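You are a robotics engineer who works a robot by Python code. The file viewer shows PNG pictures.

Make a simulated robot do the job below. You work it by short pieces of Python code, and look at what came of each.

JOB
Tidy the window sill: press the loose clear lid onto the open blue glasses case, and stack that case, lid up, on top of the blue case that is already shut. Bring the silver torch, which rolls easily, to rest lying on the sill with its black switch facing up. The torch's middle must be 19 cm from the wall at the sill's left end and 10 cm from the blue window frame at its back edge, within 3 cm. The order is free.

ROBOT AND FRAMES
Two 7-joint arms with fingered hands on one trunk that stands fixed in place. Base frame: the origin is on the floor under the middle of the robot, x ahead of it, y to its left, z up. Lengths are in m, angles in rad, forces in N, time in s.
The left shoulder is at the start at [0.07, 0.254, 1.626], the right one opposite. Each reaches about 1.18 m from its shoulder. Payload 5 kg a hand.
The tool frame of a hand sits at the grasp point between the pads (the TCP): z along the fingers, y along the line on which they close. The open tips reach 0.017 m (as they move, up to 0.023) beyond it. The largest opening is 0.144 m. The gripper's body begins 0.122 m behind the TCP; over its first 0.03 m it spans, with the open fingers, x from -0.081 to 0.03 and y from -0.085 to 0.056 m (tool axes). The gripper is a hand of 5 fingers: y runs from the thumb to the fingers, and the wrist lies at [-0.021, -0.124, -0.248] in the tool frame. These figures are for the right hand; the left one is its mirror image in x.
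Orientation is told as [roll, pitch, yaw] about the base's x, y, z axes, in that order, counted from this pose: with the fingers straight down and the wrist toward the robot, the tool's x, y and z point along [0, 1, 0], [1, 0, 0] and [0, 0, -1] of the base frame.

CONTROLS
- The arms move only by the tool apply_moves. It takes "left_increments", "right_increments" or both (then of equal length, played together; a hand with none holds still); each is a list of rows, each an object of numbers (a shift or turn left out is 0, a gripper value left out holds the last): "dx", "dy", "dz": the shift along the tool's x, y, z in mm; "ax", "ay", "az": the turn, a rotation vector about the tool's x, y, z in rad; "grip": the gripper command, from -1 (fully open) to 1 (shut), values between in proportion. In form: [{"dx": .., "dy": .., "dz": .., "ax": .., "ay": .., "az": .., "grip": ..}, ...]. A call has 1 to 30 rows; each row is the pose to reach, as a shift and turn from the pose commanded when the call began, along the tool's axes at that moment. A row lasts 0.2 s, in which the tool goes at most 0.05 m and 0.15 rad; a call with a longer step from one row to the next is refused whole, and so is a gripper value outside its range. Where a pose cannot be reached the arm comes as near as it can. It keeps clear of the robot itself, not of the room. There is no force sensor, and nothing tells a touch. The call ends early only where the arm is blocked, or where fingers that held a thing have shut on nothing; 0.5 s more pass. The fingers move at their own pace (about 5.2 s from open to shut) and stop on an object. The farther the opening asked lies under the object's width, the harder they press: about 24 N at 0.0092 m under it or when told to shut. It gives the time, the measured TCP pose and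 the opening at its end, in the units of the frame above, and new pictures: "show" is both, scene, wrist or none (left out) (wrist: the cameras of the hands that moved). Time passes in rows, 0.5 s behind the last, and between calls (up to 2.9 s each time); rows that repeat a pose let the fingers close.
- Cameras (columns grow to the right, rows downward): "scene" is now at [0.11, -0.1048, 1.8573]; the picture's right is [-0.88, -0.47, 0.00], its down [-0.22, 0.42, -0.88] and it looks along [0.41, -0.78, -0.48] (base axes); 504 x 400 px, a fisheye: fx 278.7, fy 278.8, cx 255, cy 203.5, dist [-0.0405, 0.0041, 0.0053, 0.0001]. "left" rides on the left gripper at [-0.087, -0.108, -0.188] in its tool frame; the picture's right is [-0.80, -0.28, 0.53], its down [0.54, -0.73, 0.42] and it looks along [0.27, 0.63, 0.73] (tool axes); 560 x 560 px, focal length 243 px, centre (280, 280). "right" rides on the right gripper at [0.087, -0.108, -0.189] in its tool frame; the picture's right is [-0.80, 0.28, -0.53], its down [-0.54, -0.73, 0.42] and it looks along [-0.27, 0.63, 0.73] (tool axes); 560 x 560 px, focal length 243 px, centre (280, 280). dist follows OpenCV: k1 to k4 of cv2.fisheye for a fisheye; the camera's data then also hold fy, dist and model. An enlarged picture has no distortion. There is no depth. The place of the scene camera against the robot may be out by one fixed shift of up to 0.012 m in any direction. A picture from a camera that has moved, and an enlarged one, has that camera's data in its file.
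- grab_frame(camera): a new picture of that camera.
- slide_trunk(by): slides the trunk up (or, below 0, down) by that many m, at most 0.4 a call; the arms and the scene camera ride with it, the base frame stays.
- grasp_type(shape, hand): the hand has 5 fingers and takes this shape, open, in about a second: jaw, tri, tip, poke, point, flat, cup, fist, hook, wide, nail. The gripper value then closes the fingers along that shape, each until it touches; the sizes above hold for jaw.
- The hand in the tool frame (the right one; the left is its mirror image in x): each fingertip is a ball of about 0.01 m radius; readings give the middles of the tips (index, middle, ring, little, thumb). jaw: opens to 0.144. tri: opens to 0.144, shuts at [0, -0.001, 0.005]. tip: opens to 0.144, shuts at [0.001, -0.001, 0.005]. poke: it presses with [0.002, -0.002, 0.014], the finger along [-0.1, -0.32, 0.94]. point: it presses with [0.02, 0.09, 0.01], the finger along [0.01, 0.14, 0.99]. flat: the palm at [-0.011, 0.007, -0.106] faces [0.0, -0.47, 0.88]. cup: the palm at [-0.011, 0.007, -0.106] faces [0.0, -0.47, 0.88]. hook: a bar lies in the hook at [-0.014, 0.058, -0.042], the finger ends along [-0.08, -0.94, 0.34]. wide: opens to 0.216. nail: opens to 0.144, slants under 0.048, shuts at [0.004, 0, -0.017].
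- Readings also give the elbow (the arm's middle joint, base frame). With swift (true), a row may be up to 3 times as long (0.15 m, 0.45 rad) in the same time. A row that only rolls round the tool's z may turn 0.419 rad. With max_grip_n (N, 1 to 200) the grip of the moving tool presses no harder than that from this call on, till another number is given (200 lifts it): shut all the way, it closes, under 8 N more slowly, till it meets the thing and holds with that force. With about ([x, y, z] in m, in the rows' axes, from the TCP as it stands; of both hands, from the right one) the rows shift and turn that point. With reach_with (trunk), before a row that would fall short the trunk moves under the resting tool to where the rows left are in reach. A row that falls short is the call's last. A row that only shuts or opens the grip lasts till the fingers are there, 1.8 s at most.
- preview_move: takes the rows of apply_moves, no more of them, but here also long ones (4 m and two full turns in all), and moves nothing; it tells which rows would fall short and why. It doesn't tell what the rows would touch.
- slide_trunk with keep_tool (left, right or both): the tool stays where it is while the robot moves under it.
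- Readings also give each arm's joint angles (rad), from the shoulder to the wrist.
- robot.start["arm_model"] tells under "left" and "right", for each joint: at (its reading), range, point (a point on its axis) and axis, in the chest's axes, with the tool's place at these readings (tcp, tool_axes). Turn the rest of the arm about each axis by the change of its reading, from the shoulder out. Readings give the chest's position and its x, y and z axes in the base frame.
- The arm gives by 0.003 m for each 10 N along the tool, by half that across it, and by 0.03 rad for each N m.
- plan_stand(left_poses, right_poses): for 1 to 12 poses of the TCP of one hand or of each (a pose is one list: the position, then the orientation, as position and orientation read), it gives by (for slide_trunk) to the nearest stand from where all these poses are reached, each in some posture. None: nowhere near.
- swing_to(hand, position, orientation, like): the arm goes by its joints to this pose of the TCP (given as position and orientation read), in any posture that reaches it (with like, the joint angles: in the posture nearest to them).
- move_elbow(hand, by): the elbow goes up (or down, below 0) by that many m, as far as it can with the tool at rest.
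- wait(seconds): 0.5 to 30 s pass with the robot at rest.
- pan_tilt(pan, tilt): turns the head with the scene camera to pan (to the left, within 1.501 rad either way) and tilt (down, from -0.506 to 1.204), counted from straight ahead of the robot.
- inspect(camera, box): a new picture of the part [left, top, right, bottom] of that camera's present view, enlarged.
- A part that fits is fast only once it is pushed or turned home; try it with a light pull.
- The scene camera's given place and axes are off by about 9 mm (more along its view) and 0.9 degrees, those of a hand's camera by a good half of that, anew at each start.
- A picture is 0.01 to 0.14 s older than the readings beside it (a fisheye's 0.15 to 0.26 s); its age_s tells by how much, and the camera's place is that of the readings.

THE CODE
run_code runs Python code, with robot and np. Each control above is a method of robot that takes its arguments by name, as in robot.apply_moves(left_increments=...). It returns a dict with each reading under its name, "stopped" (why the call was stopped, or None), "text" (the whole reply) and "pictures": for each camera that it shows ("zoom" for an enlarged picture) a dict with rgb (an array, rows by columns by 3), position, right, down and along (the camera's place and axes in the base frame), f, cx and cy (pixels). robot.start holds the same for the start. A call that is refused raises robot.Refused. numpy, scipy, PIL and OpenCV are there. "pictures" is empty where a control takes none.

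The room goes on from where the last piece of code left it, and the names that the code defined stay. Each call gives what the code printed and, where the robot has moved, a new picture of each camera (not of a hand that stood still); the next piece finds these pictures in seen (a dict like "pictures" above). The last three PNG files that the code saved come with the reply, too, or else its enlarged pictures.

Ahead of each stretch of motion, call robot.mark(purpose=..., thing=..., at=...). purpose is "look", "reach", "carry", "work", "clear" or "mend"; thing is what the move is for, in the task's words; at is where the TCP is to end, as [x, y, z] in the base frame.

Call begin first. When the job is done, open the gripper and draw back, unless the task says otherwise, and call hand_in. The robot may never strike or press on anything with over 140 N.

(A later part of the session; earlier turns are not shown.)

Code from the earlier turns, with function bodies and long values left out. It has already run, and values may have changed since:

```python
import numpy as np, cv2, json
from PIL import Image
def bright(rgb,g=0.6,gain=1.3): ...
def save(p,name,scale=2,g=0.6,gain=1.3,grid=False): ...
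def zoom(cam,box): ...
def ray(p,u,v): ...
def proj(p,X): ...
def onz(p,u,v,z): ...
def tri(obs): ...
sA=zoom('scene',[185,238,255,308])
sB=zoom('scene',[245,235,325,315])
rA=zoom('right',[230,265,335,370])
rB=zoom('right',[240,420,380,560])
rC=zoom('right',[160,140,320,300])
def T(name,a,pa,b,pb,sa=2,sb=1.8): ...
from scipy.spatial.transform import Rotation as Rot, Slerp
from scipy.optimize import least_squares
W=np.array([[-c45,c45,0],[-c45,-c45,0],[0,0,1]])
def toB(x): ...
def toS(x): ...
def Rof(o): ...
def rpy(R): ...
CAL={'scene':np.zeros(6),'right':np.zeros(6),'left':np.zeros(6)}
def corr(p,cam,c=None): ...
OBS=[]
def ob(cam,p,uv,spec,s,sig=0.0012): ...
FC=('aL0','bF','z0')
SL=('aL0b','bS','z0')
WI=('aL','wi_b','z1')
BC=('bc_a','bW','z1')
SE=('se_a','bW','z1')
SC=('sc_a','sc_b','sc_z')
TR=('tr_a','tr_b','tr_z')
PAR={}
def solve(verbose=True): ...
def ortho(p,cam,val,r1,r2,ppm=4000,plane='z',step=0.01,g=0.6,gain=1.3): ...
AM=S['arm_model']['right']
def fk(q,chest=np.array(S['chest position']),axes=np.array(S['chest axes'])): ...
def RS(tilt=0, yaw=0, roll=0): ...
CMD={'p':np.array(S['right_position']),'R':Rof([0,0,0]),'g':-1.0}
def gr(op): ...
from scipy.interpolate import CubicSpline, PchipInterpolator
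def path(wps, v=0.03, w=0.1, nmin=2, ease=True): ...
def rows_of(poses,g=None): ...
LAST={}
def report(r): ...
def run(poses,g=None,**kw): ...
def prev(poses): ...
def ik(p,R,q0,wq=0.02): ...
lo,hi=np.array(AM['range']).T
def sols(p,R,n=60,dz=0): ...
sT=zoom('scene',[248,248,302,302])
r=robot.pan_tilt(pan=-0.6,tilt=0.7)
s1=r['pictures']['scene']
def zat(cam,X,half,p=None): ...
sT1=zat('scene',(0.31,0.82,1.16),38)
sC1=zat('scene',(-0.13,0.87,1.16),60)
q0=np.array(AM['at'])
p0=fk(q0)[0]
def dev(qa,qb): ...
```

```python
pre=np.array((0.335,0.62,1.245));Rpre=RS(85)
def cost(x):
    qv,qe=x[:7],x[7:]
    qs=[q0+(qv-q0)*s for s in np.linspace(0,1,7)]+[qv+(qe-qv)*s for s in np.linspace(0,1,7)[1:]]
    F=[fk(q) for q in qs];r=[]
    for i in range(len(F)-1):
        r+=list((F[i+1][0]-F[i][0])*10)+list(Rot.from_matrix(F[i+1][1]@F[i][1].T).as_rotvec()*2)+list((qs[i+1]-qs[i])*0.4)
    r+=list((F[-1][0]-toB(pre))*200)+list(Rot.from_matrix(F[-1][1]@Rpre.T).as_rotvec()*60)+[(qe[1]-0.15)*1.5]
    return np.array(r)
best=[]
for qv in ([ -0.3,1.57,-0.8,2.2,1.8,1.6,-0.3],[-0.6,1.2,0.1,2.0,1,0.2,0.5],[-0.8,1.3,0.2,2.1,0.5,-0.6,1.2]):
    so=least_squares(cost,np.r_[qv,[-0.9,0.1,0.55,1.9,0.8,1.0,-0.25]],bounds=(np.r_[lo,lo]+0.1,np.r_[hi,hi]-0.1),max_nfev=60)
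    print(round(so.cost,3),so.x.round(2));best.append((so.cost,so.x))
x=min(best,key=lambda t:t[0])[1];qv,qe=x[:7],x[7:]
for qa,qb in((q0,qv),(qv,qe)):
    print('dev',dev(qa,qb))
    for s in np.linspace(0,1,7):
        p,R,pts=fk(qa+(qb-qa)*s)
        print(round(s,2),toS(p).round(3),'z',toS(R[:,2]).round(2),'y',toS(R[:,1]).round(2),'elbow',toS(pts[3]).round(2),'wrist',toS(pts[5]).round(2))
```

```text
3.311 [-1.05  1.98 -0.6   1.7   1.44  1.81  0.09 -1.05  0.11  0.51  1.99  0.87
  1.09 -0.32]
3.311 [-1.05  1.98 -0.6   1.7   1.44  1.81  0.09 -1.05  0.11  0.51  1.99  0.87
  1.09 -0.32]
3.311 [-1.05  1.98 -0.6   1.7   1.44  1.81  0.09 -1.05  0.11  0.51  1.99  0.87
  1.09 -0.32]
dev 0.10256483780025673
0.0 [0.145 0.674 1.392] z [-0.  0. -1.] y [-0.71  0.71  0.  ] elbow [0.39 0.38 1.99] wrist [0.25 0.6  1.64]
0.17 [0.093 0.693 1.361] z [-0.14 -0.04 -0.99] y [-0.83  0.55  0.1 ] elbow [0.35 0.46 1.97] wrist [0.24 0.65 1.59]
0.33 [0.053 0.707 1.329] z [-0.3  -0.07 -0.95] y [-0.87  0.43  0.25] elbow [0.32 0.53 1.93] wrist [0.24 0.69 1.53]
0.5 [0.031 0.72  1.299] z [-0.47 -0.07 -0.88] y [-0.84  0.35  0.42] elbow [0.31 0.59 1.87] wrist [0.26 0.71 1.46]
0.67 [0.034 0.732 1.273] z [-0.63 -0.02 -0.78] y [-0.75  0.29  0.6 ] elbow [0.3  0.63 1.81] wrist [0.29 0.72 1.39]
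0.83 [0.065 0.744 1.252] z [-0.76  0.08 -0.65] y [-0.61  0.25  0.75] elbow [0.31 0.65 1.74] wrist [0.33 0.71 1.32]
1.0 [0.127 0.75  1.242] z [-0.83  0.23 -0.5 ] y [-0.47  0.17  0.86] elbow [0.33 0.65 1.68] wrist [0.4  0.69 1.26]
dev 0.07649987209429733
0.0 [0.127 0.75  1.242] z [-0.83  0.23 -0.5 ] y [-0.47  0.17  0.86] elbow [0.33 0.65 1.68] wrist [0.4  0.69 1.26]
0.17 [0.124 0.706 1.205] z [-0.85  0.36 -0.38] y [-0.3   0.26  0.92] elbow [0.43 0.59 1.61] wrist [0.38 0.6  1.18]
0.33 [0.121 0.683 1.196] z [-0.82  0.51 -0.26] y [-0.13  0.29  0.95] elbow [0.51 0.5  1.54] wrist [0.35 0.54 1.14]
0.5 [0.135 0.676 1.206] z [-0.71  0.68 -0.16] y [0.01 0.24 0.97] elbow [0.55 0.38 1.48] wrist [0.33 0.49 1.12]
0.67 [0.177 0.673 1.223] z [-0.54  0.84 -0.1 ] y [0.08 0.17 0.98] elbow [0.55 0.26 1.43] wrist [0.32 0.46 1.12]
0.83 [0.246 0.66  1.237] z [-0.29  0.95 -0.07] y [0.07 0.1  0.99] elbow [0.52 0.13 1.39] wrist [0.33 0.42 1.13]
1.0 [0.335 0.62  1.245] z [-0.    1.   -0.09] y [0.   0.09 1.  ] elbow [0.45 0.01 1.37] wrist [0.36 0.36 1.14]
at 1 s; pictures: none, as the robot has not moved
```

```python
def cost2(x,pre,Rpre,q2t):
    qv,qe=x[:7],x[7:]
    qs=[q0+(qv-q0)*s for s in np.linspace(0,1,6)]+[qv+(qe-qv)*s for s in np.linspace(0,1,6)[1:]]
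    F=[fk(q) for q in qs];r=[];d=toB(pre)-p0;d/=np.linalg.norm(d)
    for i in range(len(F)-1):
        r+=list((F[i+1][0]-F[i][0])*15)+list(Rot.from_matrix(F[i+1][1]@F[i][1].T).as_rotvec()*3)+list((qs[i+1]-qs[i])*0.2)
        r+=[max(0,toS(F[i][2][5])[1]-0.61)*30,max(0,toS(F[i][2][3])[1]-0.60)*30]+list(np.cross(F[i][0]-p0,d)*5)
    r+=list((F[-1][0]-toB(pre))*200)+list(Rot.from_matrix(F[-1][1]@Rpre.T).as_rotvec()*60)+[max(0,qe[1]-q2t)*3]
    return np.array(r)
res=[]
for pre,Rpre in [(np.array((0.32,0.64,1.25)),RS(90,10)),(np.array((0.27,0.64,1.25)),RS(85,25))]:
  best=[]
  for qv in ([ -0.3,1.57,-0.8,2.2,1.8,1.6,-0.3],[-0.8,1.3,0.2,2.1,0.5,-0.6,1.2]):
    so=least_squares(cost2,np.r_[qv,[-0.9,0.1,0.55,1.9,0.8,1.0,-0.25]],bounds=(np.r_[lo,lo]+0.12,np.r_[hi,hi]-0.12),max_nfev=50,args=(pre,Rpre,0.5))
    print(round(so.cost,3),so.x.round(2));best.append((so.cost,so.x))
  x=min(best,key=lambda t:t[0])[1];qv,qe=x[:7],x[7:];res.append((pre,Rpre,qv,qe))
  for qa,qb in((q0,qv),(qv,qe)):
    print('dev',dev(qa,qb))
    for s in np.linspace(0,1,5):
        p,R,pts=fk(qa+(qb-qa)*s)
        print(round(s,2),toS(p).round(3),'z',toS(R[:,2]).round(2),'y',toS(R[:,1]).round(2),'elbow',toS(pts[3]).round(2),'wrist',toS(pts[5]).round(2))
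```

```text
12.586 [-0.84  1.81 -0.79  2.05  1.52  1.89 -0.24 -1.03  0.23  0.5   1.88  0.78
  1.19 -0.15]
17.377 [-1.03  1.53  0.28  2.39 -0.23 -1.62  1.41 -0.65 -0.2   0.98  1.89  0.03
  0.93  0.51]
dev 0.13251962250336322
0.0 [0.145 0.674 1.392] z [-0.  0. -1.] y [-0.71  0.71  0.  ] elbow [0.39 0.38 1.99] wrist [0.25 0.6  1.64]
0.25 [0.053 0.648 1.338] z [-0.29 -0.1  -0.95] y [-0.86  0.47  0.21] elbow [0.36 0.5  1.94] wrist [0.24 0.63 1.54]
0.5 [0.007 0.636 1.306] z [-0.59 -0.09 -0.8 ] y [-0.76  0.38  0.52] elbow [0.35 0.58 1.85] wrist [0.25 0.63 1.43]
0.75 [0.029 0.649 1.283] z [-0.8   0.13 -0.59] y [-0.51  0.37  0.78] elbow [0.36 0.62 1.76] wrist [0.3  0.59 1.33]
1.0 [0.132 0.665 1.265] z [-0.75  0.53 -0.39] y [-0.27  0.3   0.92] elbow [0.4  0.61 1.67] wrist [0.37 0.51 1.25]
dev 0.06985414380790228
0.0 [0.132 0.665 1.265] z [-0.75  0.53 -0.39] y [-0.27  0.3   0.92] elbow [0.4  0.61 1.67] wrist [0.37 0.51 1.25]
0.25 [0.077 0.634 1.246] z [-0.81  0.56 -0.17] y [0.01 0.31 0.95] elbow [0.49 0.52 1.55] wrist [0.29 0.47 1.16]
0.5 [0.083 0.645 1.259] z [-0.72  0.7   0.  ] y [0.19 0.19 0.96] elbow [0.54 0.38 1.45] wrist [0.25 0.46 1.13]
0.75 [0.167 0.664 1.266] z [-0.5   0.86  0.07] y [0.18 0.03 0.98] elbow [0.54 0.22 1.39] wrist [0.29 0.46 1.12]
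1.0 [0.319 0.64  1.249] z [-0.17  0.98  0.  ] y [ 0. -0.  1.] elbow [0.48 0.05 1.37] wrist [0.38 0.4  1.12]
12.608 [-0.9   1.79 -0.75  2.01  1.47  1.89 -0.16 -1.03  0.22  0.57  1.91  0.54
  1.05  0.16]
15.578 [-1.03  1.56  0.23  2.39 -0.24 -1.57  1.47 -0.73 -0.11  0.92  1.91 -0.09
  0.93  0.72]
dev 0.13394018097473898
0.0 [0.145 0.674 1.392] z [-0.  0. -1.] y [-0.71  0.71  0.  ] elbow [0.39 0.38 1.99] wrist [0.25 0.6  1.64]
0.25 [0.052 0.648 1.333] z [-0.28 -0.11 -0.95] y [-0.86  0.46  0.2 ] elbow [0.36 0.5  1.93] wrist [0.24 0.64 1.54]
0.5 [0.007 0.63  1.297] z [-0.59 -0.12 -0.8 ] y [-0.77  0.38  0.51] elbow [0.35 0.58 1.84] wrist [0.25 0.63 1.42]
0.75 [0.03  0.637 1.272] z [-0.81  0.07 -0.58] y [-0.51  0.39  0.76] elbow [0.36 0.62 1.74] wrist [0.3  0.59 1.32]
1.0 [0.136 0.647 1.254] z [-0.8   0.46 -0.38] y [-0.24  0.34  0.91] elbow [0.4  0.61 1.65] wrist [0.38 0.51 1.23]
dev 0.08748910283408262
0.0 [0.136 0.647 1.254] z [-0.8   0.46 -0.38] y [-0.24  0.34  0.91] elbow [0.4  0.61 1.65] wrist [0.38 0.51 1.23]
0.25 [0.07  0.608 1.247] z [-0.88  0.44 -0.15] y [0.02 0.35 0.94] elbow [0.49 0.51 1.54] wrist [0.3  0.47 1.16]
0.5 [0.062 0.615 1.268] z [-0.84  0.53  0.03] y [0.18 0.23 0.96] elbow [0.54 0.37 1.45] wrist [0.26 0.47 1.14]
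0.75 [0.128 0.641 1.275] z [-0.7   0.71  0.05] y [0.15 0.08 0.99] elbow [0.54 0.21 1.39] wrist [0.3  0.47 1.14]
1.0 [0.27  0.64  1.249] z [-0.42  0.9  -0.08] y [-0.03  0.08  1.  ] elbow [0.48 0.05 1.37] wrist [0.4  0.42 1.15]
at 1 s; pictures: none, as the robot has not moved
```

```python
out=[]
ends=[]
for pre,Rp in [((0.32,0.65,1.24),RS(90,8)),((0.26,0.65,1.25),RS(85,20))]:
    for q2t in (0.0,0.3,0.6,0.85):
        def f(q):
            pp,RR,_=fk(q);return np.r_[(pp-toB(pre))*10,Rot.from_matrix(RR@Rp.T).as_rotvec()*3,(q[1]-q2t)*0.05]
        so=least_squares(f,[-0.9,q2t,0.4,1.9,0.9,1.2,-0.25],bounds=(lo+0.05,hi-0.05));ends.append((pre,Rp,so.x))
def plen(qa,qb):
    F=[fk(qa+(qb-qa)*s) for s in np.linspace(0,1,12)]
    return sum(np.linalg.norm(F[i+1][0]-F[i][0]) for i in range(11))
for a in (0.05,0.12,0.2,0.28):
  for b,z in ((0.66,1.27),(0.60,1.2),(0.74,1.30)):
    for tilt in (20,45,65):
      for yaw in (-20,0,25):
        pl=path([((a,b,z),RS(tilt,yaw))],v=0.05,w=0.25,ease=False);q=q0.copy()
        for p,R in pl: q,e=ik(p,R,q)
        if e>0.005: continue
        for i,(pre,Rp,qe) in enumerate(ends):
            out.append((np.linalg.norm(toB((a,b,z))-p0)+plen(q,qe),dev(q,qe),(a,b,z,tilt,yaw),i,q.round(2)))
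out.sort(key=lambda t:t[0])
for o in out[:14]: print(round(o[0],3),round(o[1],3),*o[2:])
for e in ends: print(e[0],e[2].round(2))
```

```text
0.704 0.244 (0.12, 0.66, 1.27, 65, -20) 4 [-0.51  0.92 -0.44  2.37 -1.29 -2.01  1.63]
0.707 0.191 (0.05, 0.66, 1.27, 45, -20) 4 [-0.29  0.81 -0.4   2.5  -0.94 -2.01  1.41]
0.716 0.196 (0.05, 0.74, 1.3, 45, -20) 4 [-0.18  0.99 -0.34  2.43 -0.66 -2.01  1.5 ]
0.768 0.204 (0.12, 0.6, 1.2, 45, -20) 4 [-0.57  0.88 -0.45  2.47 -1.03 -2.01  1.71]
0.773 0.236 (0.05, 0.66, 1.27, 65, -20) 4 [-0.27  0.82 -0.58  2.31 -1.35 -2.01  1.48]
0.785 0.245 (0.05, 0.74, 1.3, 65, -20) 4 [-0.15  0.97 -0.55  2.28 -1.11 -2.01  1.54]
0.801 0.27 (0.12, 0.66, 1.27, 65, -20) 0 [-0.51  0.92 -0.44  2.37 -1.29 -2.01  1.63]
0.802 0.213 (0.05, 0.66, 1.27, 45, -20) 0 [-0.29  0.81 -0.4   2.5  -0.94 -2.01  1.41]
0.805 0.189 (0.05, 0.6, 1.2, 45, -20) 4 [-0.37  0.73 -0.55  2.41 -1.11 -2.01  1.53]
0.807 0.218 (0.05, 0.74, 1.3, 45, -20) 0 [-0.18  0.99 -0.34  2.43 -0.66 -2.01  1.5 ]
0.818 0.236 (0.12, 0.6, 1.2, 65, -20) 4 [-0.54  0.78 -0.55  2.25 -1.45 -2.01  1.7 ]
0.824 0.299 (0.28, 0.66, 1.27, 65, 25) 3 [ 0.28  1.75 -1.98  2.13  1.71  1.98 -0.36]
0.825 0.299 (0.28, 0.66, 1.27, 65, 25) 2 [ 0.28  1.75 -1.98  2.13  1.71  1.98 -0.36]
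0.831 0.258 (0.05, 0.66, 1.27, 45, -20) 5 [-0.29  0.81 -0.4   2.5  -0.94 -2.01  1.41]
(0.32, 0.65, 1.24) [-0.84  0.    0.71  1.87  0.47  1.    0.09]
(0.32, 0.65, 1.24) [-1.04  0.3   0.44  1.87  0.87  1.24 -0.24]
(0.32, 0.65, 1.24) [-1.1   0.45  0.34  1.87  1.02  1.38 -0.35]
(0.32, 0.65, 1.24) [-1.1   0.45  0.33  1.87  1.02  1.38 -0.35]
(0.26, 0.65, 1.25) [-0.85  0.    0.73  1.95  0.26  0.88  0.33]
(0.26, 0.65, 1.25) [-1.06  0.3   0.48  1.95  0.73  1.07 -0.08]
(0.26, 0.65, 1.25) [-1.1   0.38  0.43  1.95  0.82  1.14 -0.16]
(0.26, 0.65, 1.25) [-1.1   0.38  0.43  1.95  0.82  1.14 -0.16]
at 1 s; pictures: none, as the robot has not moved
```

```python
pl=path([((0.28,0.837,1.27),RS(-8,2)),((0.28,0.837,1.165),RS(-8,2)),((0.27,0.837,1.26),RS(-8,2)),((-0.06,0.90,1.26),RS(-8,72)),((-0.06,0.90,1.165),RS(-8,72))],v=0.05,w=0.15)
prev(pl)
q=q0.copy()
for p,R in pl:
    q,e=ik(p,R,q);print(q.round(2),round(e,3),toS(fk(q)[2][3]).round(2),toS(fk(q)[2][5]).round(2))
```

```text
22 every row is in reach
right fingertips at the last pose, as now bent (base frame): [[0.743, -0.548, 1.15], [0.755, -0.57, 1.149], [0.767, -0.59, 1.154], [0.778, -0.609, 1.181], [0.603, -0.63, 1.175]]
[ 0.24  2.52 -1.03  2.38  1.14  0.05  0.89] 0.0 [0.39 0.39 1.98] [0.25 0.61 1.64]
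[ 0.22  2.51 -1.03  2.33  1.18  0.02  0.94] 0.0 [0.39 0.4  1.98] [0.26 0.63 1.64]
[ 0.19  2.48 -1.04  2.26  1.24 -0.03  0.99] 0.0 [0.39 0.42 1.97] [0.27 0.66 1.63]
[ 0.17  2.43 -1.03  2.18  1.28 -0.1   1.06] 0.0 [0.39 0.44 1.96] [0.28 0.68 1.62]
[ 0.15  2.35 -1.03  2.1   1.3  -0.19  1.14] 0.0 [0.4  0.46 1.93] [0.29 0.71 1.6 ]
[ 0.15  2.25 -1.03  2.01  1.26 -0.29  1.24] 0.0 [0.42 0.48 1.9 ] [0.3  0.74 1.57]
[ 0.2   2.13 -1.06  1.97  1.11 -0.36  1.35] 0.0 [0.44 0.5  1.85] [0.3  0.75 1.52]
[ 0.26  2.03 -1.12  1.93  0.96 -0.4   1.43] 0.0 [0.46 0.52 1.8 ] [0.3  0.75 1.47]
[ 0.29  1.95 -1.16  1.9   0.86 -0.42  1.49] 0.0 [0.47 0.53 1.77] [0.3  0.75 1.43]
[ 0.24  2.05 -1.1   1.95  0.99 -0.4   1.42] 0.0 [0.45 0.51 1.81] [0.3  0.75 1.48]
[ 0.2   2.12 -1.02  1.98  1.12 -0.4   1.33] 0.0 [0.44 0.5  1.84] [0.29 0.75 1.52]
[ 0.13  2.1  -0.91  1.97  1.17 -0.37  1.19] 0.0 [0.43 0.52 1.84] [0.25 0.76 1.52]
[ 0.04  2.07 -0.8   1.95  1.27 -0.35  1.  ] 0.0 [0.42 0.54 1.83] [0.23 0.78 1.52]
[-0.02  2.03 -0.68  1.91  1.41 -0.36  0.75] 0.0 [0.41 0.55 1.81] [0.2  0.79 1.52]
[-0.04  1.95 -0.56  1.87  1.53 -0.43  0.48] 0.0 [0.42 0.57 1.78] [0.17 0.81 1.52]
[-0.09  1.84 -0.39  1.82  1.6  -0.54  0.25] 0.0 [0.42 0.58 1.73] [0.14 0.83 1.52]
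[-0.35  1.8  -0.09  1.76  1.7  -0.59  0.03] 0.0 [0.4  0.6  1.71] [0.1  0.85 1.52]
[-0.62  1.87  0.16  1.69  1.9  -0.57 -0.21] 0.0 [0.37 0.62 1.72] [0.07 0.87 1.52]
[-0.82  1.93  0.35  1.61  2.07 -0.6  -0.45] 0.0 [0.33 0.64 1.72] [0.03 0.89 1.52]
[-0.96  1.95  0.4   1.57  2.12 -0.52 -0.51] 0.0 [0.31 0.65 1.71] [0.03 0.89 1.48]
[-1.07  1.97  0.44  1.54  2.16 -0.46 -0.56] 0.0 [0.3  0.66 1.69] [0.03 0.89 1.44]
[-1.11  1.98  0.46  1.53  2.17 -0.45 -0.57] 0.0 [0.29 0.67 1.69] [0.03 0.89 1.43]
at 1 s; pictures: scene
```

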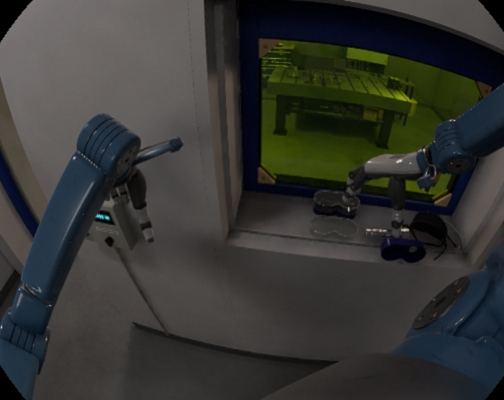

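```python
def mark(purpose,thing,ps): robot.mark(purpose=purpose,thing=thing,at=[float(x) for x in toB(ps)])
mark('reach','silver torch',(0.28,0.837,1.165))
r=robot.grasp_type(shape='tri',hand='right');report(r)
pl=path([((0.275,0.835,1.275),RS(-8,2))],v=0.022,w=0.065)
r=run(pl,gr(0.05))
```

```text
t 2.2 stopped None | TCP(sill) [0.1433 0.6804 1.3892] err mm [ 0.3 -0.3  0.1] rot err deg(sill) [-0.08 -0.   -0.  ] open 0.1422
 q [0.257, 2.538, -1.042, 2.407, 1.124, 0.072, 0.876] elbow(sill) [0.3873 0.3785 1.9856] chest [0.0063, -0.0049, 1.6253]
 tips [[0.0119, 0.0805, 0.0053], [-0.013, 0.0821, 0.0056], [-0.036, -0.0106, -0.0749], [-0.0527, -0.0119, -0.08], [-0.0001, -0.083, 0.0033]]
t 5.5 stopped None | TCP(sill) [0.277  0.8329 1.2731] err mm [ 2.  -2.1 -1.9] rot err deg(sill) [-0.2   0.16  0.18] open 0.05
 q [0.36, 2.142, -1.119, 2.005, 1.192, -0.445, 1.22] elbow(sill) [0.4677 0.4743 1.8416] chest [0.0068, -0.0054, 1.625]
 tips [[0.0117, 0.0335, 0.0052], [-0.0122, 0.0353, 0.0046], [-0.0348, -0.0096, -0.0801], [-0.0507, -0.0105, -0.088], [0.0002, -0.0365, 0.0037]]
at 6 s; pictures: scene, right
```

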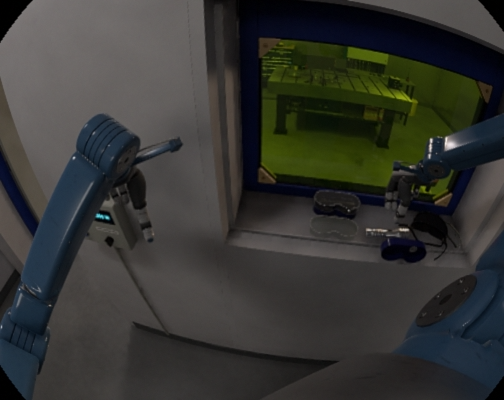

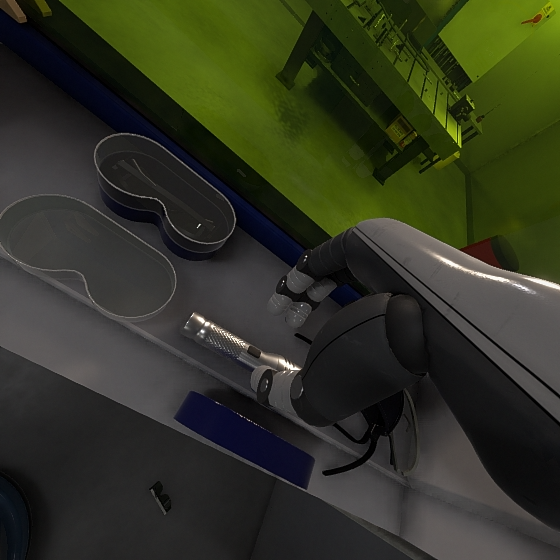

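```python
r1=seen['right'];print({a:b for a,b in r1.items() if a!='rgb'})
r1A=zoom('right',[0,110,240,350]);save(r1A,'a.png',scale=2.2)
r1B=zoom('right',[160,260,340,440]);save(r1B,'b.png',scale=1.8)
r1C=zoom('right',[0,0,70,70]);save(r1C,'c.png',scale=1)
print(r1A['position'],r1A['along'])
```

```text
{'position': array([ 0.3938, -0.668 ,  1.4768]), 'right': array([-0.281 , -0.8283,  0.4847]), 'down': array([-0.9389,  0.1327, -0.3176]), 'along': array([ 0.1988, -0.5443, -0.815 ]), 'f': 243.2, 'cx': 280.0, 'cy': 280.0, 'age_s': 0.032}
[ 0.3938 -0.668   1.4768] [ 0.1988 -0.5443 -0.815 ]
at 6 s; pictures: a.png, b.png, c.png
```

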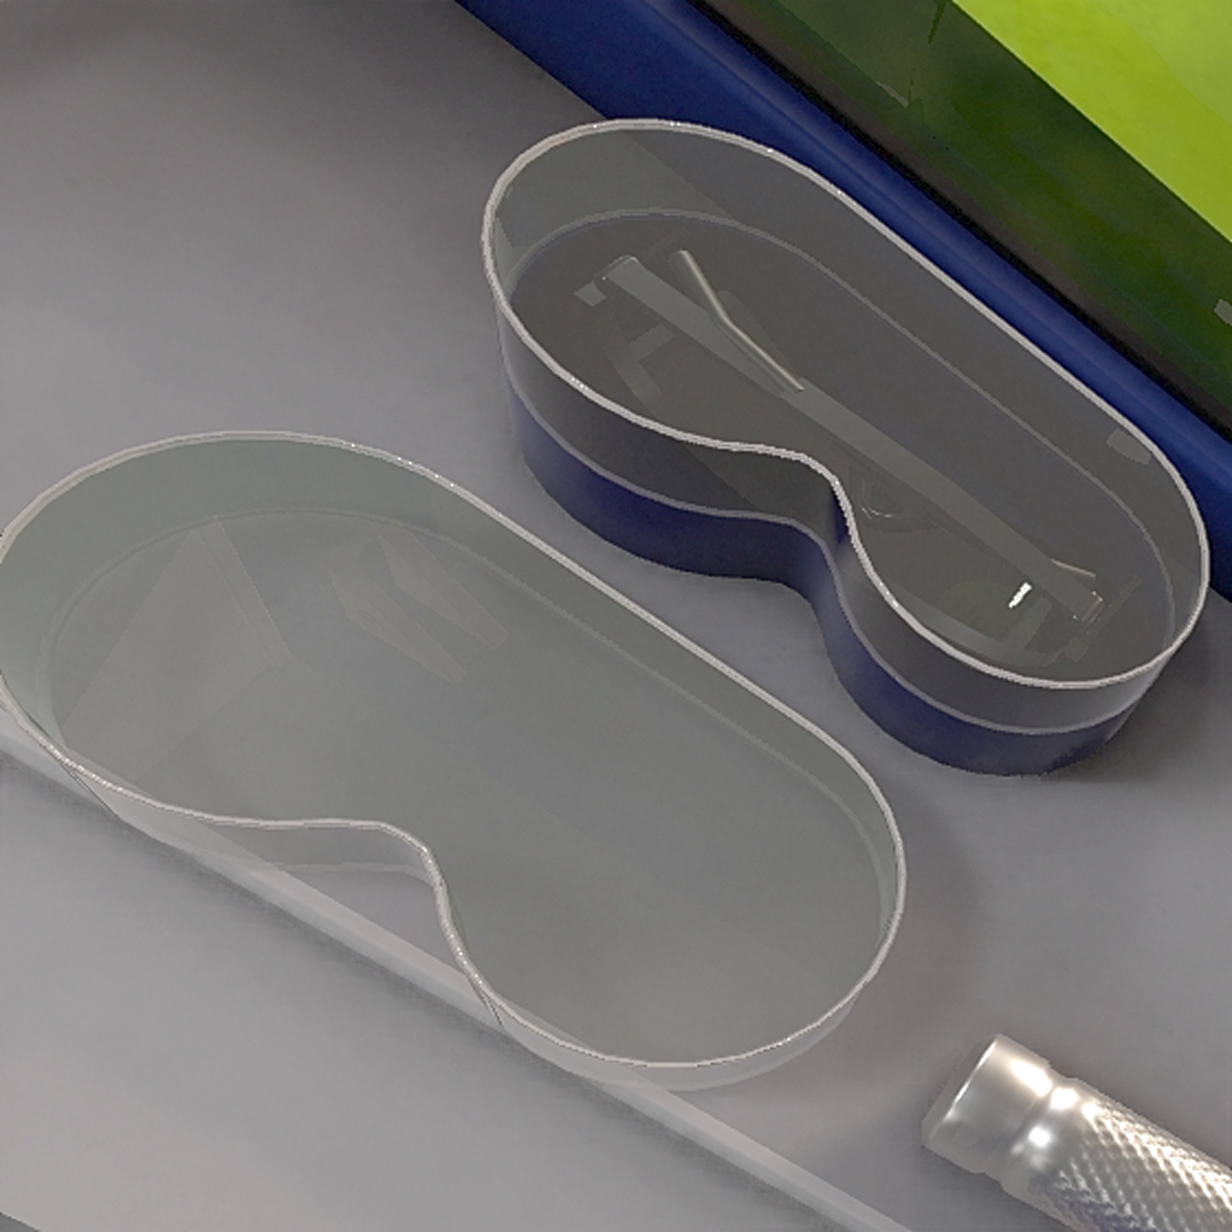

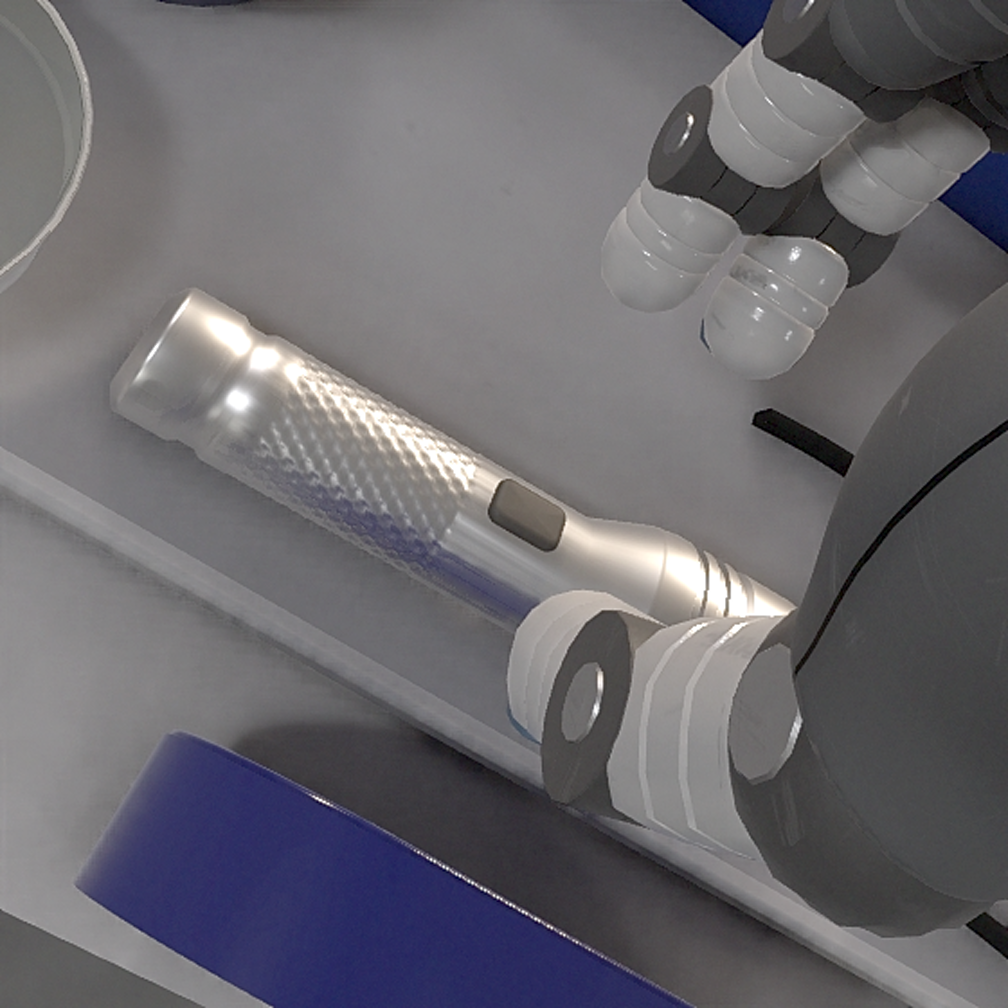

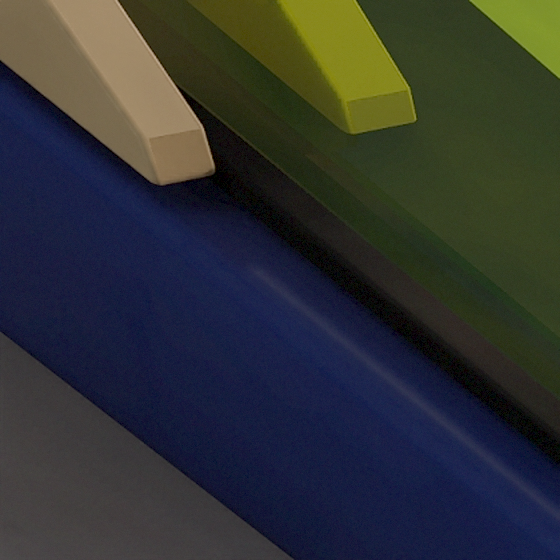

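```python
from scipy.ndimage import map_coordinates, gaussian_filter
from scipy.spatial import cKDTree
def outline(n=360,c=0.0428,R=0.0428):
    # centre line of the bright rim, notch toward -y
    th=np.linspace(-np.pi/2,np.pi/2,200)
    xs=np.linspace(0,c,100)
    nx=np.array([0,.005,.010,.015,.020,.025,.030,.036,.0428])*c/.0428;ny=np.array([.0190,.0175,.0135,.0088,.0054,.0031,.0015,.0004,0])*R/.0428
    half=np.vstack([np.c_[xs,-R+CubicSpline(nx,ny,bc_type='clamped')(xs)],np.c_[c+R*np.cos(th),R*np.sin(th)][1:],np.c_[xs[::-1],np.full(100,R)][1:]])
    full=np.vstack([half,(half*[-1,1])[::-1][1:]])
    s=np.r_[0,np.cumsum(np.linalg.norm(np.diff(full,axis=0),axis=1))];u=np.linspace(0,s[-1],n,endpoint=False)
    P=np.c_[np.interp(u,s,full[:,0]),np.interp(u,s,full[:,1])]
    t=np.roll(P,-1,0)-np.roll(P,1,0);t/=np.linalg.norm(t,axis=1)[:,None]
    return P,np.c_[t[:,1],-t[:,0]]
OP,ON=outline(2000);OT=cKDTree(OP)
def sdist(xy):
    _,i=OT.query(xy);return ((xy-OP[i])*ON[i]).sum(1)
def rot2(y): return np.array([[np.cos(y),-np.sin(y)],[np.sin(y),np.cos(y)]])
def ridge(p,cam,pose,w=0.006,n=70,thr=8,R3=None):
    a,b,z,yaw=pose;q=corr(p,cam);g=gaussian_filter(p['rgb'].astype(float)[...,:2].mean(2),0.8)
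    P,N=outline(n);ts=np.arange(-w-0.002,w+0.002,0.0001);out=[]
    R3=Rot.from_rotvec([0,0,yaw]).as_matrix() if R3 is None else R3
    for x,nn in zip(P,N):
        X=np.c_[x+ts[:,None]*nn,np.zeros(len(ts))]@R3.T+[a,b,z];uv=proj(q,toB(X))
        if uv.min()<2 or uv[:,0].max()>g.shape[1]-2 or uv[:,1].max()>g.shape[0]-2: continue
        v=gaussian_filter(map_coordinates(g,(uv-0.5).T[::-1],order=1),4)
        sc=np.minimum(v[20:-20]-v[:-40],v[20:-20]-v[40:]);i=sc.argmax()
        if sc[i]>thr and 0<i<len(sc)-1:
            j=i+20;j=j-6+v[j-6:j+7].argmax();out.append(uv[j])
    return np.array(out)
def rays(q,uv):
    d=((uv[:,:1]-q['cx'])*q['right']+(uv[:,1:]-q['cy'])*q['down'])/q['f']+q['along']
    return toS(q['position']),toS(d)
def meta(p): return {k:v for k,v in p.items() if k!='rgb'}
RIM=[]
def addrim(cam,p,name,w=0.006):
    uv=ridge(p,cam,[PAR[name+s] for s in('_a','_b','_z','_y')],w);print(name,cam,len(uv));RIM.append((cam,meta(p),uv,name))
TIPS=[]
def vkey(cam,p): return (cam,)+tuple(np.round(p['position'],4))+tuple(np.round(p['along'],4))
VIEW={}
def solve(verbose=True):
    names=[]
    for cam,p,u,v,sp,sg in OBS:
        for i,n in enumerate(sp):
            if isinstance(n,str) and n not in names:
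                names.append(n)
                if n not in PAR: PAR[n]=toS(onz(p,u,v,1.14))[i] if i<2 else 1.15
    for *_,nm in RIM:
        for s in('_a','_b','_z','_y'):
            if nm+s not in names: names.append(nm+s)
    names+=['sx','sy'];PAR.setdefault('sx',1.);PAR.setdefault('sy',1.)
    cams=list(CAL);views=sorted({vkey(o[0],o[1]) for o in OBS+RIM});nv=len(views);n0=18+6*nv
    # pre-compute rays in each camera's own frame
    def pre(cam,p,uvs):
        M=np.stack([p['right'],p['down'],p['along']],1);U,_,V=np.linalg.svd(M);M=U@V
        q=dict(p);q['right'],q['down'],q['along']=np.eye(3)
        return cams.index(cam),views.index(vkey(cam,p)),M,p['position'],np.array([ray(q,u,v)[1] for u,v in uvs])
    PO=[pre(o[0],o[1],[(o[2],o[3])]) for o in OBS];PR=[pre(o[0],o[1],o[2]) for o in RIM]
    vinfo={o[1]:o for o in PO+PR}
    def res(x):
        d=dict(zip(names,x[n0:]));r=[];VV={}
        for vi,(ci,_,M,pos,_d) in vinfo.items():
            c=x[6*ci:6*ci+6]+x[18+6*vi:24+6*vi];VV[vi]=(toS(pos+M@c[:3]),W.T@M@Rot.from_rotvec(c[3:]).as_matrix())
        for (ci,vi,M,pos,dd),o in zip(PO,OBS):
            oo,MM=VV[vi];X=np.array([d[n] if isinstance(n,str) else n for n in o[4]])-oo
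            r.append((X/np.linalg.norm(X)-MM@dd[0])/o[5])
        for (ci,vi,M,pos,dd),o in zip(PR,RIM):
            oo,MM=VV[vi];nm=o[3];D=dd@MM.T;X=oo+D*((d[nm+'_z']-oo[2])/D[:,2:])
            xy=(X[:,:2]-[d[nm+'_a'],d[nm+'_b']])@rot2(d[nm+'_y'])/[d['sx'],d['sy']]
            r.append(sdist(xy)/0.0008)
        for i,cam in enumerate(cams):
            s=np.array([.007,.007,.009,.01,.01,.01]) if cam=='scene' else np.array([.003,.003,.004,.006,.006,.006])
            r.append(x[6*i:6*i+6]/s)
        for i,v in enumerate(views):
            r.append(x[18+6*i:24+6*i]/(np.r_[[.001]*3,[.002]*3] if v[0]=='scene' else np.r_[[.0006]*3,[.0015]*3]))
        return np.concatenate(r)
    x0=np.r_[np.concatenate([CAL[c] for c in cams]),np.concatenate([VIEW.get(v,np.zeros(6)) for v in views]),[PAR[n] for n in names]]
    so=least_squares(res,x0,loss='cauchy',f_scale=2.5,x_scale=0.01,max_nfev=60)
    sd=np.sqrt(np.diag(np.linalg.pinv(so.jac.T@so.jac)))
    for i,c in enumerate(cams): CAL[c]=so.x[6*i:6*i+6]; print(c,CAL[c],sd[6*i:6*i+6])
    for i,v in enumerate(views): VIEW[v]=so.x[18+6*i:24+6*i]; print('  view',v[0],VIEW[v])
    for n,v in zip(names,so.x[n0:]): PAR[n]=v
    print({n:(round(v,4),round(s,4)) for n,v,s in zip(names,so.x[n0:].tolist(),sd[n0:].tolist()) if not n.startswith('f')})
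    e=np.linalg.norm(so.fun[:3*len(OBS)].reshape(-1,3),axis=1);print([(OBS[i][0],OBS[i][4],round(float(e[i]),1)) for i in np.where(e>2)[0]])
    k=3*len(OBS)
    for o in RIM: print(o[0],o[3],round(float(np.median(abs(so.fun[k:k+len(o[2])])))*0.8,2),end='; ');k+=len(o[2])
PAR.update(lid_a=0.094,lid_b=0.841,lid_z=PAR['ln_z'],lid_y=0,shut_a=0.104,shut_b=0.948,shut_z=PAR['cn_z'],shut_y=0)
s1A=zat('scene',(0.10,0.89,1.17),36)
for cam,p in(('scene',sA),('scene',s1A),('right',rA),('right',r1A)):
    for nm in('lid','shut'): addrim(cam,p,nm,0.007)
ob('right',r1C,(0,333),('f30','bW','z1'),1);ob('right',r1A,(1232,600),('f31','bW','z1'),2.2);ob('right',r1B,(0,908),('f32','bF','z0'),1.8);ob('right',r1B,(203,1008),('f33','bF','z0'),1.8)
ob('right',r1B,(762,410),('g_a','g_b','g_z'),1.8,0.003)
TT=('tt_a','tr_b','tt_z');ob('right',r1C,(147,139),TT,1);ob('right',rC,(866,497),TT,1.8);ob('scene',sC1,(545,237),TT,2)
solve()
def tipsS(r=LAST): return toS(np.array(r['right_position'])+np.array(r['right_fingertips'])@Rof(r['right_orientation']).T)
def drawtips(p,cam,scale,im=None):
    q=corr(p,cam)
    if im is None: im=cv2.resize(bright(p['rgb']),None,fx=scale,fy=scale,interpolation=cv2.INTER_CUBIC)
    for X in toB(tipsS()):
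        uv=proj(q,X)[0]*scale;rad=0.01*q['f']/((X-q['position'])@q['along'])*scale
        cv2.circle(im,tuple(int(t) for t in uv),int(rad),(255,0,0),1)
    return im
Image.fromarray(drawtips(r1B,'right',1.8)).save('a.png')
s2T=zat('scene',(0.29,0.83,1.22),45);Image.fromarray(drawtips(s2T,'scene',2)).save('b.png')
```

```text
lid scene 70
shut scene 61
lid scene 70
shut scene 70
lid right 70
shut right 25
lid right 63
shut right 64
scene [ 0.0049 -0.0066  0.0169 -0.0062 -0.0009  0.0027] [0.0025 0.0032 0.0035 0.0025 0.0024 0.0015]
right [-0.0027 -0.0063  0.0021  0.002   0.013  -0.0109] [0.0022 0.0021 0.0025 0.0021 0.0025 0.0013]
left [ 0.0015  0.0019 -0.0049 -0.001  -0.001   0.002 ] [0.0028 0.0025 0.0041 0.0048 0.0034 0.0049]
  view left [ 0.0001  0.0001 -0.0001 -0.0001 -0.0001  0.0001]
  view right [ 0.0002 -0.0001 -0.0001 -0.0004  0.001  -0.0006]
  view right [-0.0003 -0.0001  0.0002  0.0005 -0.0004  0.0002]
  view scene [ 0.0006 -0.0002  0.0003 -0.0003  0.0005 -0.0004]
  view scene [-0.0001 -0.0001  0.0001  0.0003 -0.0001  0.0008]
  view scene [-0.0004  0.0002 -0.0003 -0.0003 -0.0004 -0.0004]
{'aL0': (-0.2628, 0.0031), 'bF': (0.7289, 0.0017), 'z0': (1.142, 0.0035), 'aL0b': (-0.2631, 0.0033), 'bS': (0.7939, 0.0022), 'aL': (-0.2475, 0.0032), 'wi_b': (0.8072, 0.0022), 'z1': (1.1547, 0.0036), 'bc_a': (-0.2568, 0.0034), 'bW': (1.0021, 0.003), 'se_a': (-0.2005, 0.0031), 'sc_a': (-0.1786, 0.0031), 'sc_b': (1.0005, 0.0037), 'sc_z': (1.2219, 0.0039), 'tr_a': (-0.1972, 0.0031), 'tr_b': (1.0035, 0.003), 'tr_z': (1.2001, 0.0035), 'ln_a': (0.0922, 0.0021), 'ln_b': (0.8102, 0.005), 'ln_z': (1.1853, 0.0071), 'cn_a': (0.1018, 0.0019), 'cn_b': (0.9158, 0.0061), 'cn_z': (1.2131, 0.0063), 'cm_z': (1.1866, 0.0067), 'cl_b': (0.9193, 0.003), 'se2_a': (0.5995, 0.0027), 'zTop': (1.8601, 0.0041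), 'g_a': (0.3491, 0.0026), 'g_b': (0.9013, 0.0037), 'g_z': (1.164, 0.0053), 'sc2_a': (0.5793, 0.0031), 'aR': (0.652, 0.0031), 'tr2_a': (0.5976, 0.0027), 'tt_a': (-0.1344, 0.003), 'tt_z': (1.2077, 0.0035), 'lid_a': (0.0904, 0.0018), 'lid_b': (0.8357, 0.002), 'lid_z': (1.183, 0.0033), 'lid_y': (-0.0002, 0.0019), 'shut_a': (0.1005, 0.0018), 'shut_b': (0.9407, 0.0025), 'shut_z': (1.2124, 0.0033), 'shut_y': (0.0006, 0.0023), 'sx': (0.9752, 0.0048), 'sy': (0.9735, 0.0053)}
[('right', ('tt_a', 'tr_b', 'tt_z'), 2.6)]
scene lid 0.11; scene shut 0.15; scene lid 0.12; scene shut 0.15; right lid 0.13; right shut 0.47; right lid 0.14; right shut 0.14;
at 6 s; pictures: a.png, b.png
```

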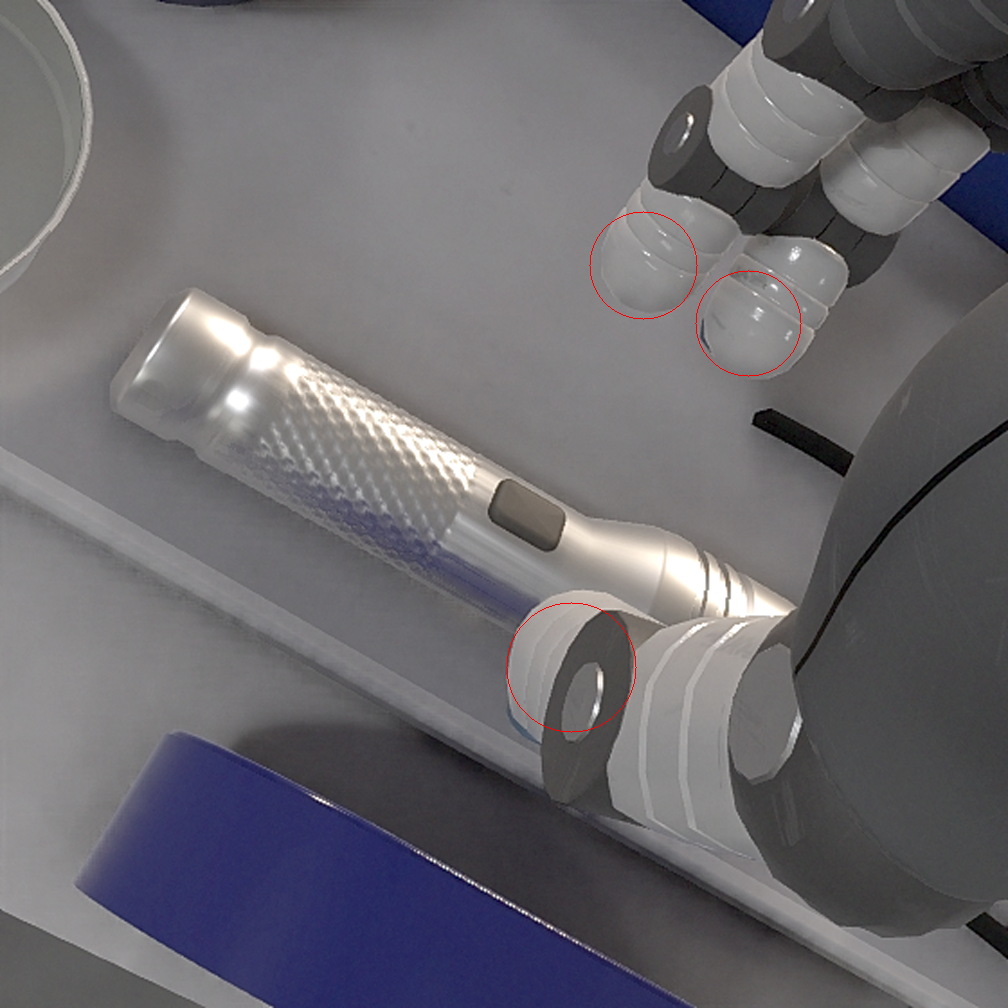

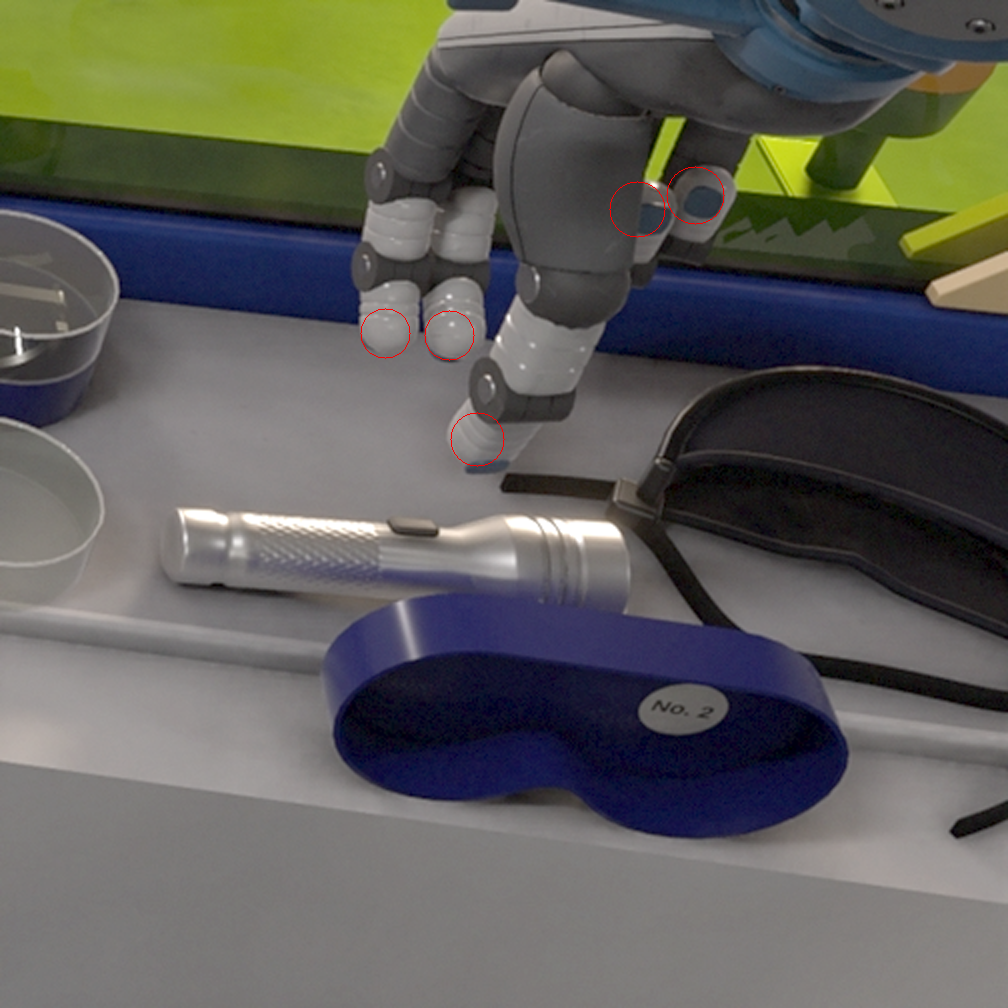

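```python
tp=tipsS()
ob('right',r1B,(651,259),tuple(tp[0]),1.8,0.003);ob('right',r1B,(755,329),tuple(tp[1]),1.8,0.003)
ob('scene',s2T,(385,333),tuple(tp[0]),2);ob('scene',s2T,(451,336),tuple(tp[1]),2)
SW=('sw_a','sw_b','sw_z');ob('right',r1B,(529,514),SW,1.8,0.002);ob('scene',s2T,(413,524),SW,2)
ob('scene',s2T,(0,763),('f40','bF','z0'),2);ob('scene',s2T,(1008,906),('f41','bF','z0'),2)
solve()
r1D=zoom('right',[160,320,340,500])
zt=PAR['z1']+0.017
Image.fromarray(np.vstack([ortho(s2T,'scene',zt,(0.18,0.44),(0.78,0.92)),ortho(r1B,'right',zt,(0.18,0.44),(0.78,0.92))])).save('a.png')
zt=PAR['z0']+0.0855
Image.fromarray(np.vstack([ortho(s2T,'scene',zt,(0.2,0.46),(0.72,0.80)),ortho(r1D,'right',zt,(0.2,0.46),(0.72,0.80)),ortho(rB,'right',zt,(0.2,0.46),(0.72,0.80))])).save('b.png')
def tri2(*o):
    X,e=tri([(corr(p,c),u/s,v/s) for c,p,(u,v),s in o]);return toS(X),e
def intool(Xs): return Rof(LAST['right_orientation']).T@(toB(Xs)-LAST['right_position'])
for nm,a,b in [('thumbIP',(583,700),(487,388)),('thumbMCP',(766,712),(531,286)),('idxDIP',(679,135),(365,269)),('idxPIP',(798,3),(381,173))]:
    X,e=tri2(('right',r1B,a,1.8),('scene',s2T,b,2));print(nm,intool(X),e)
```

```text
scene [ 0.0053 -0.0067  0.0173 -0.0066 -0.0011  0.0025] [0.002  0.0022 0.003  0.0025 0.0023 0.0015]
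right [-0.003  -0.0059  0.0019  0.0025  0.0129 -0.011 ] [0.001  0.001  0.0015 0.002  0.0025 0.0013]
left [ 0.0015  0.0021 -0.0052 -0.0011 -0.0009  0.0024] [0.0026 0.0023 0.0035 0.0047 0.0033 0.0048]
  view left [ 0.0001  0.0001 -0.0001 -0.0001 -0.0001  0.0001]
  view right [ 0.0002 -0.0002 -0.     -0.0004  0.0011 -0.0006]
  view right [-0.0003  0.      0.0001  0.0005 -0.0005  0.0002]
  view scene [ 0.0005 -0.0002  0.0003 -0.0003  0.0004 -0.0003]
  view scene [-0.0001 -0.0001  0.0001  0.0004 -0.0001  0.0011]
  view scene [-0.0003  0.0002 -0.0003 -0.0004 -0.0004 -0.0006]
{'aL0': (-0.2624, 0.0018), 'bF': (0.7284, 0.001), 'z0': (1.1423, 0.0018), 'aL0b': (-0.2629, 0.0019), 'bS': (0.7934, 0.0015), 'aL': (-0.2471, 0.0019), 'wi_b': (0.8065, 0.0015), 'z1': (1.1552, 0.002), 'bc_a': (-0.2565, 0.0021), 'bW': (1.0012, 0.002), 'se_a': (-0.2002, 0.0019), 'sc_a': (-0.1783, 0.0021), 'sc_b': (0.9996, 0.003), 'sc_z': (1.2223, 0.0025), 'tr_a': (-0.1969, 0.0019), 'tr_b': (1.0025, 0.0021), 'tr_z': (1.2006, 0.002), 'ln_a': (0.0922, 0.0013), 'ln_b': (0.8094, 0.0048), 'ln_z': (1.1858, 0.0065), 'cn_a': (0.1017, 0.001), 'cn_b': (0.915, 0.0057), 'cn_z': (1.2135, 0.0056), 'cm_z': (1.1871, 0.006), 'cl_b': (0.9185, 0.0022), 'se2_a': (0.5985, 0.0023), 'zTop': (1.8598, 0.0028), 'g_a': (0.3486, 0.0023), 'g_b': (0.9005, 0.0031), 'g_z': (1.1644, 0.0044), 'sc2_a': (0.5784, 0.0029), 'aR': (0.6511, 0.0029), 'tr2_a': (0.5967, 0.0024), 'tt_a': (-0.1342, 0.002), 'tt_z': (1.2082, 0.0021), 'sw_a': (0.2902, 0.0013), 'sw_b': (0.8353, 0.0015), 'sw_z': (1.1919, 0.0028), 'lid_a': (0.0904, 0.0008), 'lid_b': (0.8349, 0.0011), 'lid_z': (1.1836, 0.0016), 'lid_y': (0.0001, 0.0019), 'shut_a': (0.1004, 0.0008), 'shut_b': (0.9398, 0.0014), 'shut_z': (1.2129, 0.0015), 'shut_y': (0.001, 0.0022), 'sx': (0.9736, 0.0036), 'sy': (0.9717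, 0.0042)}
[('right', ('tt_a', 'tr_b', 'tt_z'), 2.6)]
scene lid 0.11; scene shut 0.15; scene lid 0.12; scene shut 0.14; right lid 0.14; right shut 0.48; right lid 0.12; right shut 0.14; thumbIP [ 0.0116 -0.0503 -0.0271] [0.0005, 0.0005]
thumbMCP [ 0.0146 -0.0578 -0.0731] [0.0006, 0.0006]
idxDIP [ 0.0222  0.0463 -0.015 ] [0.0005, 0.0005]
idxPIP [ 0.0288  0.0452 -0.0575] [0.0004, 0.0004]
at 6 s; pictures: a.png, b.png
```

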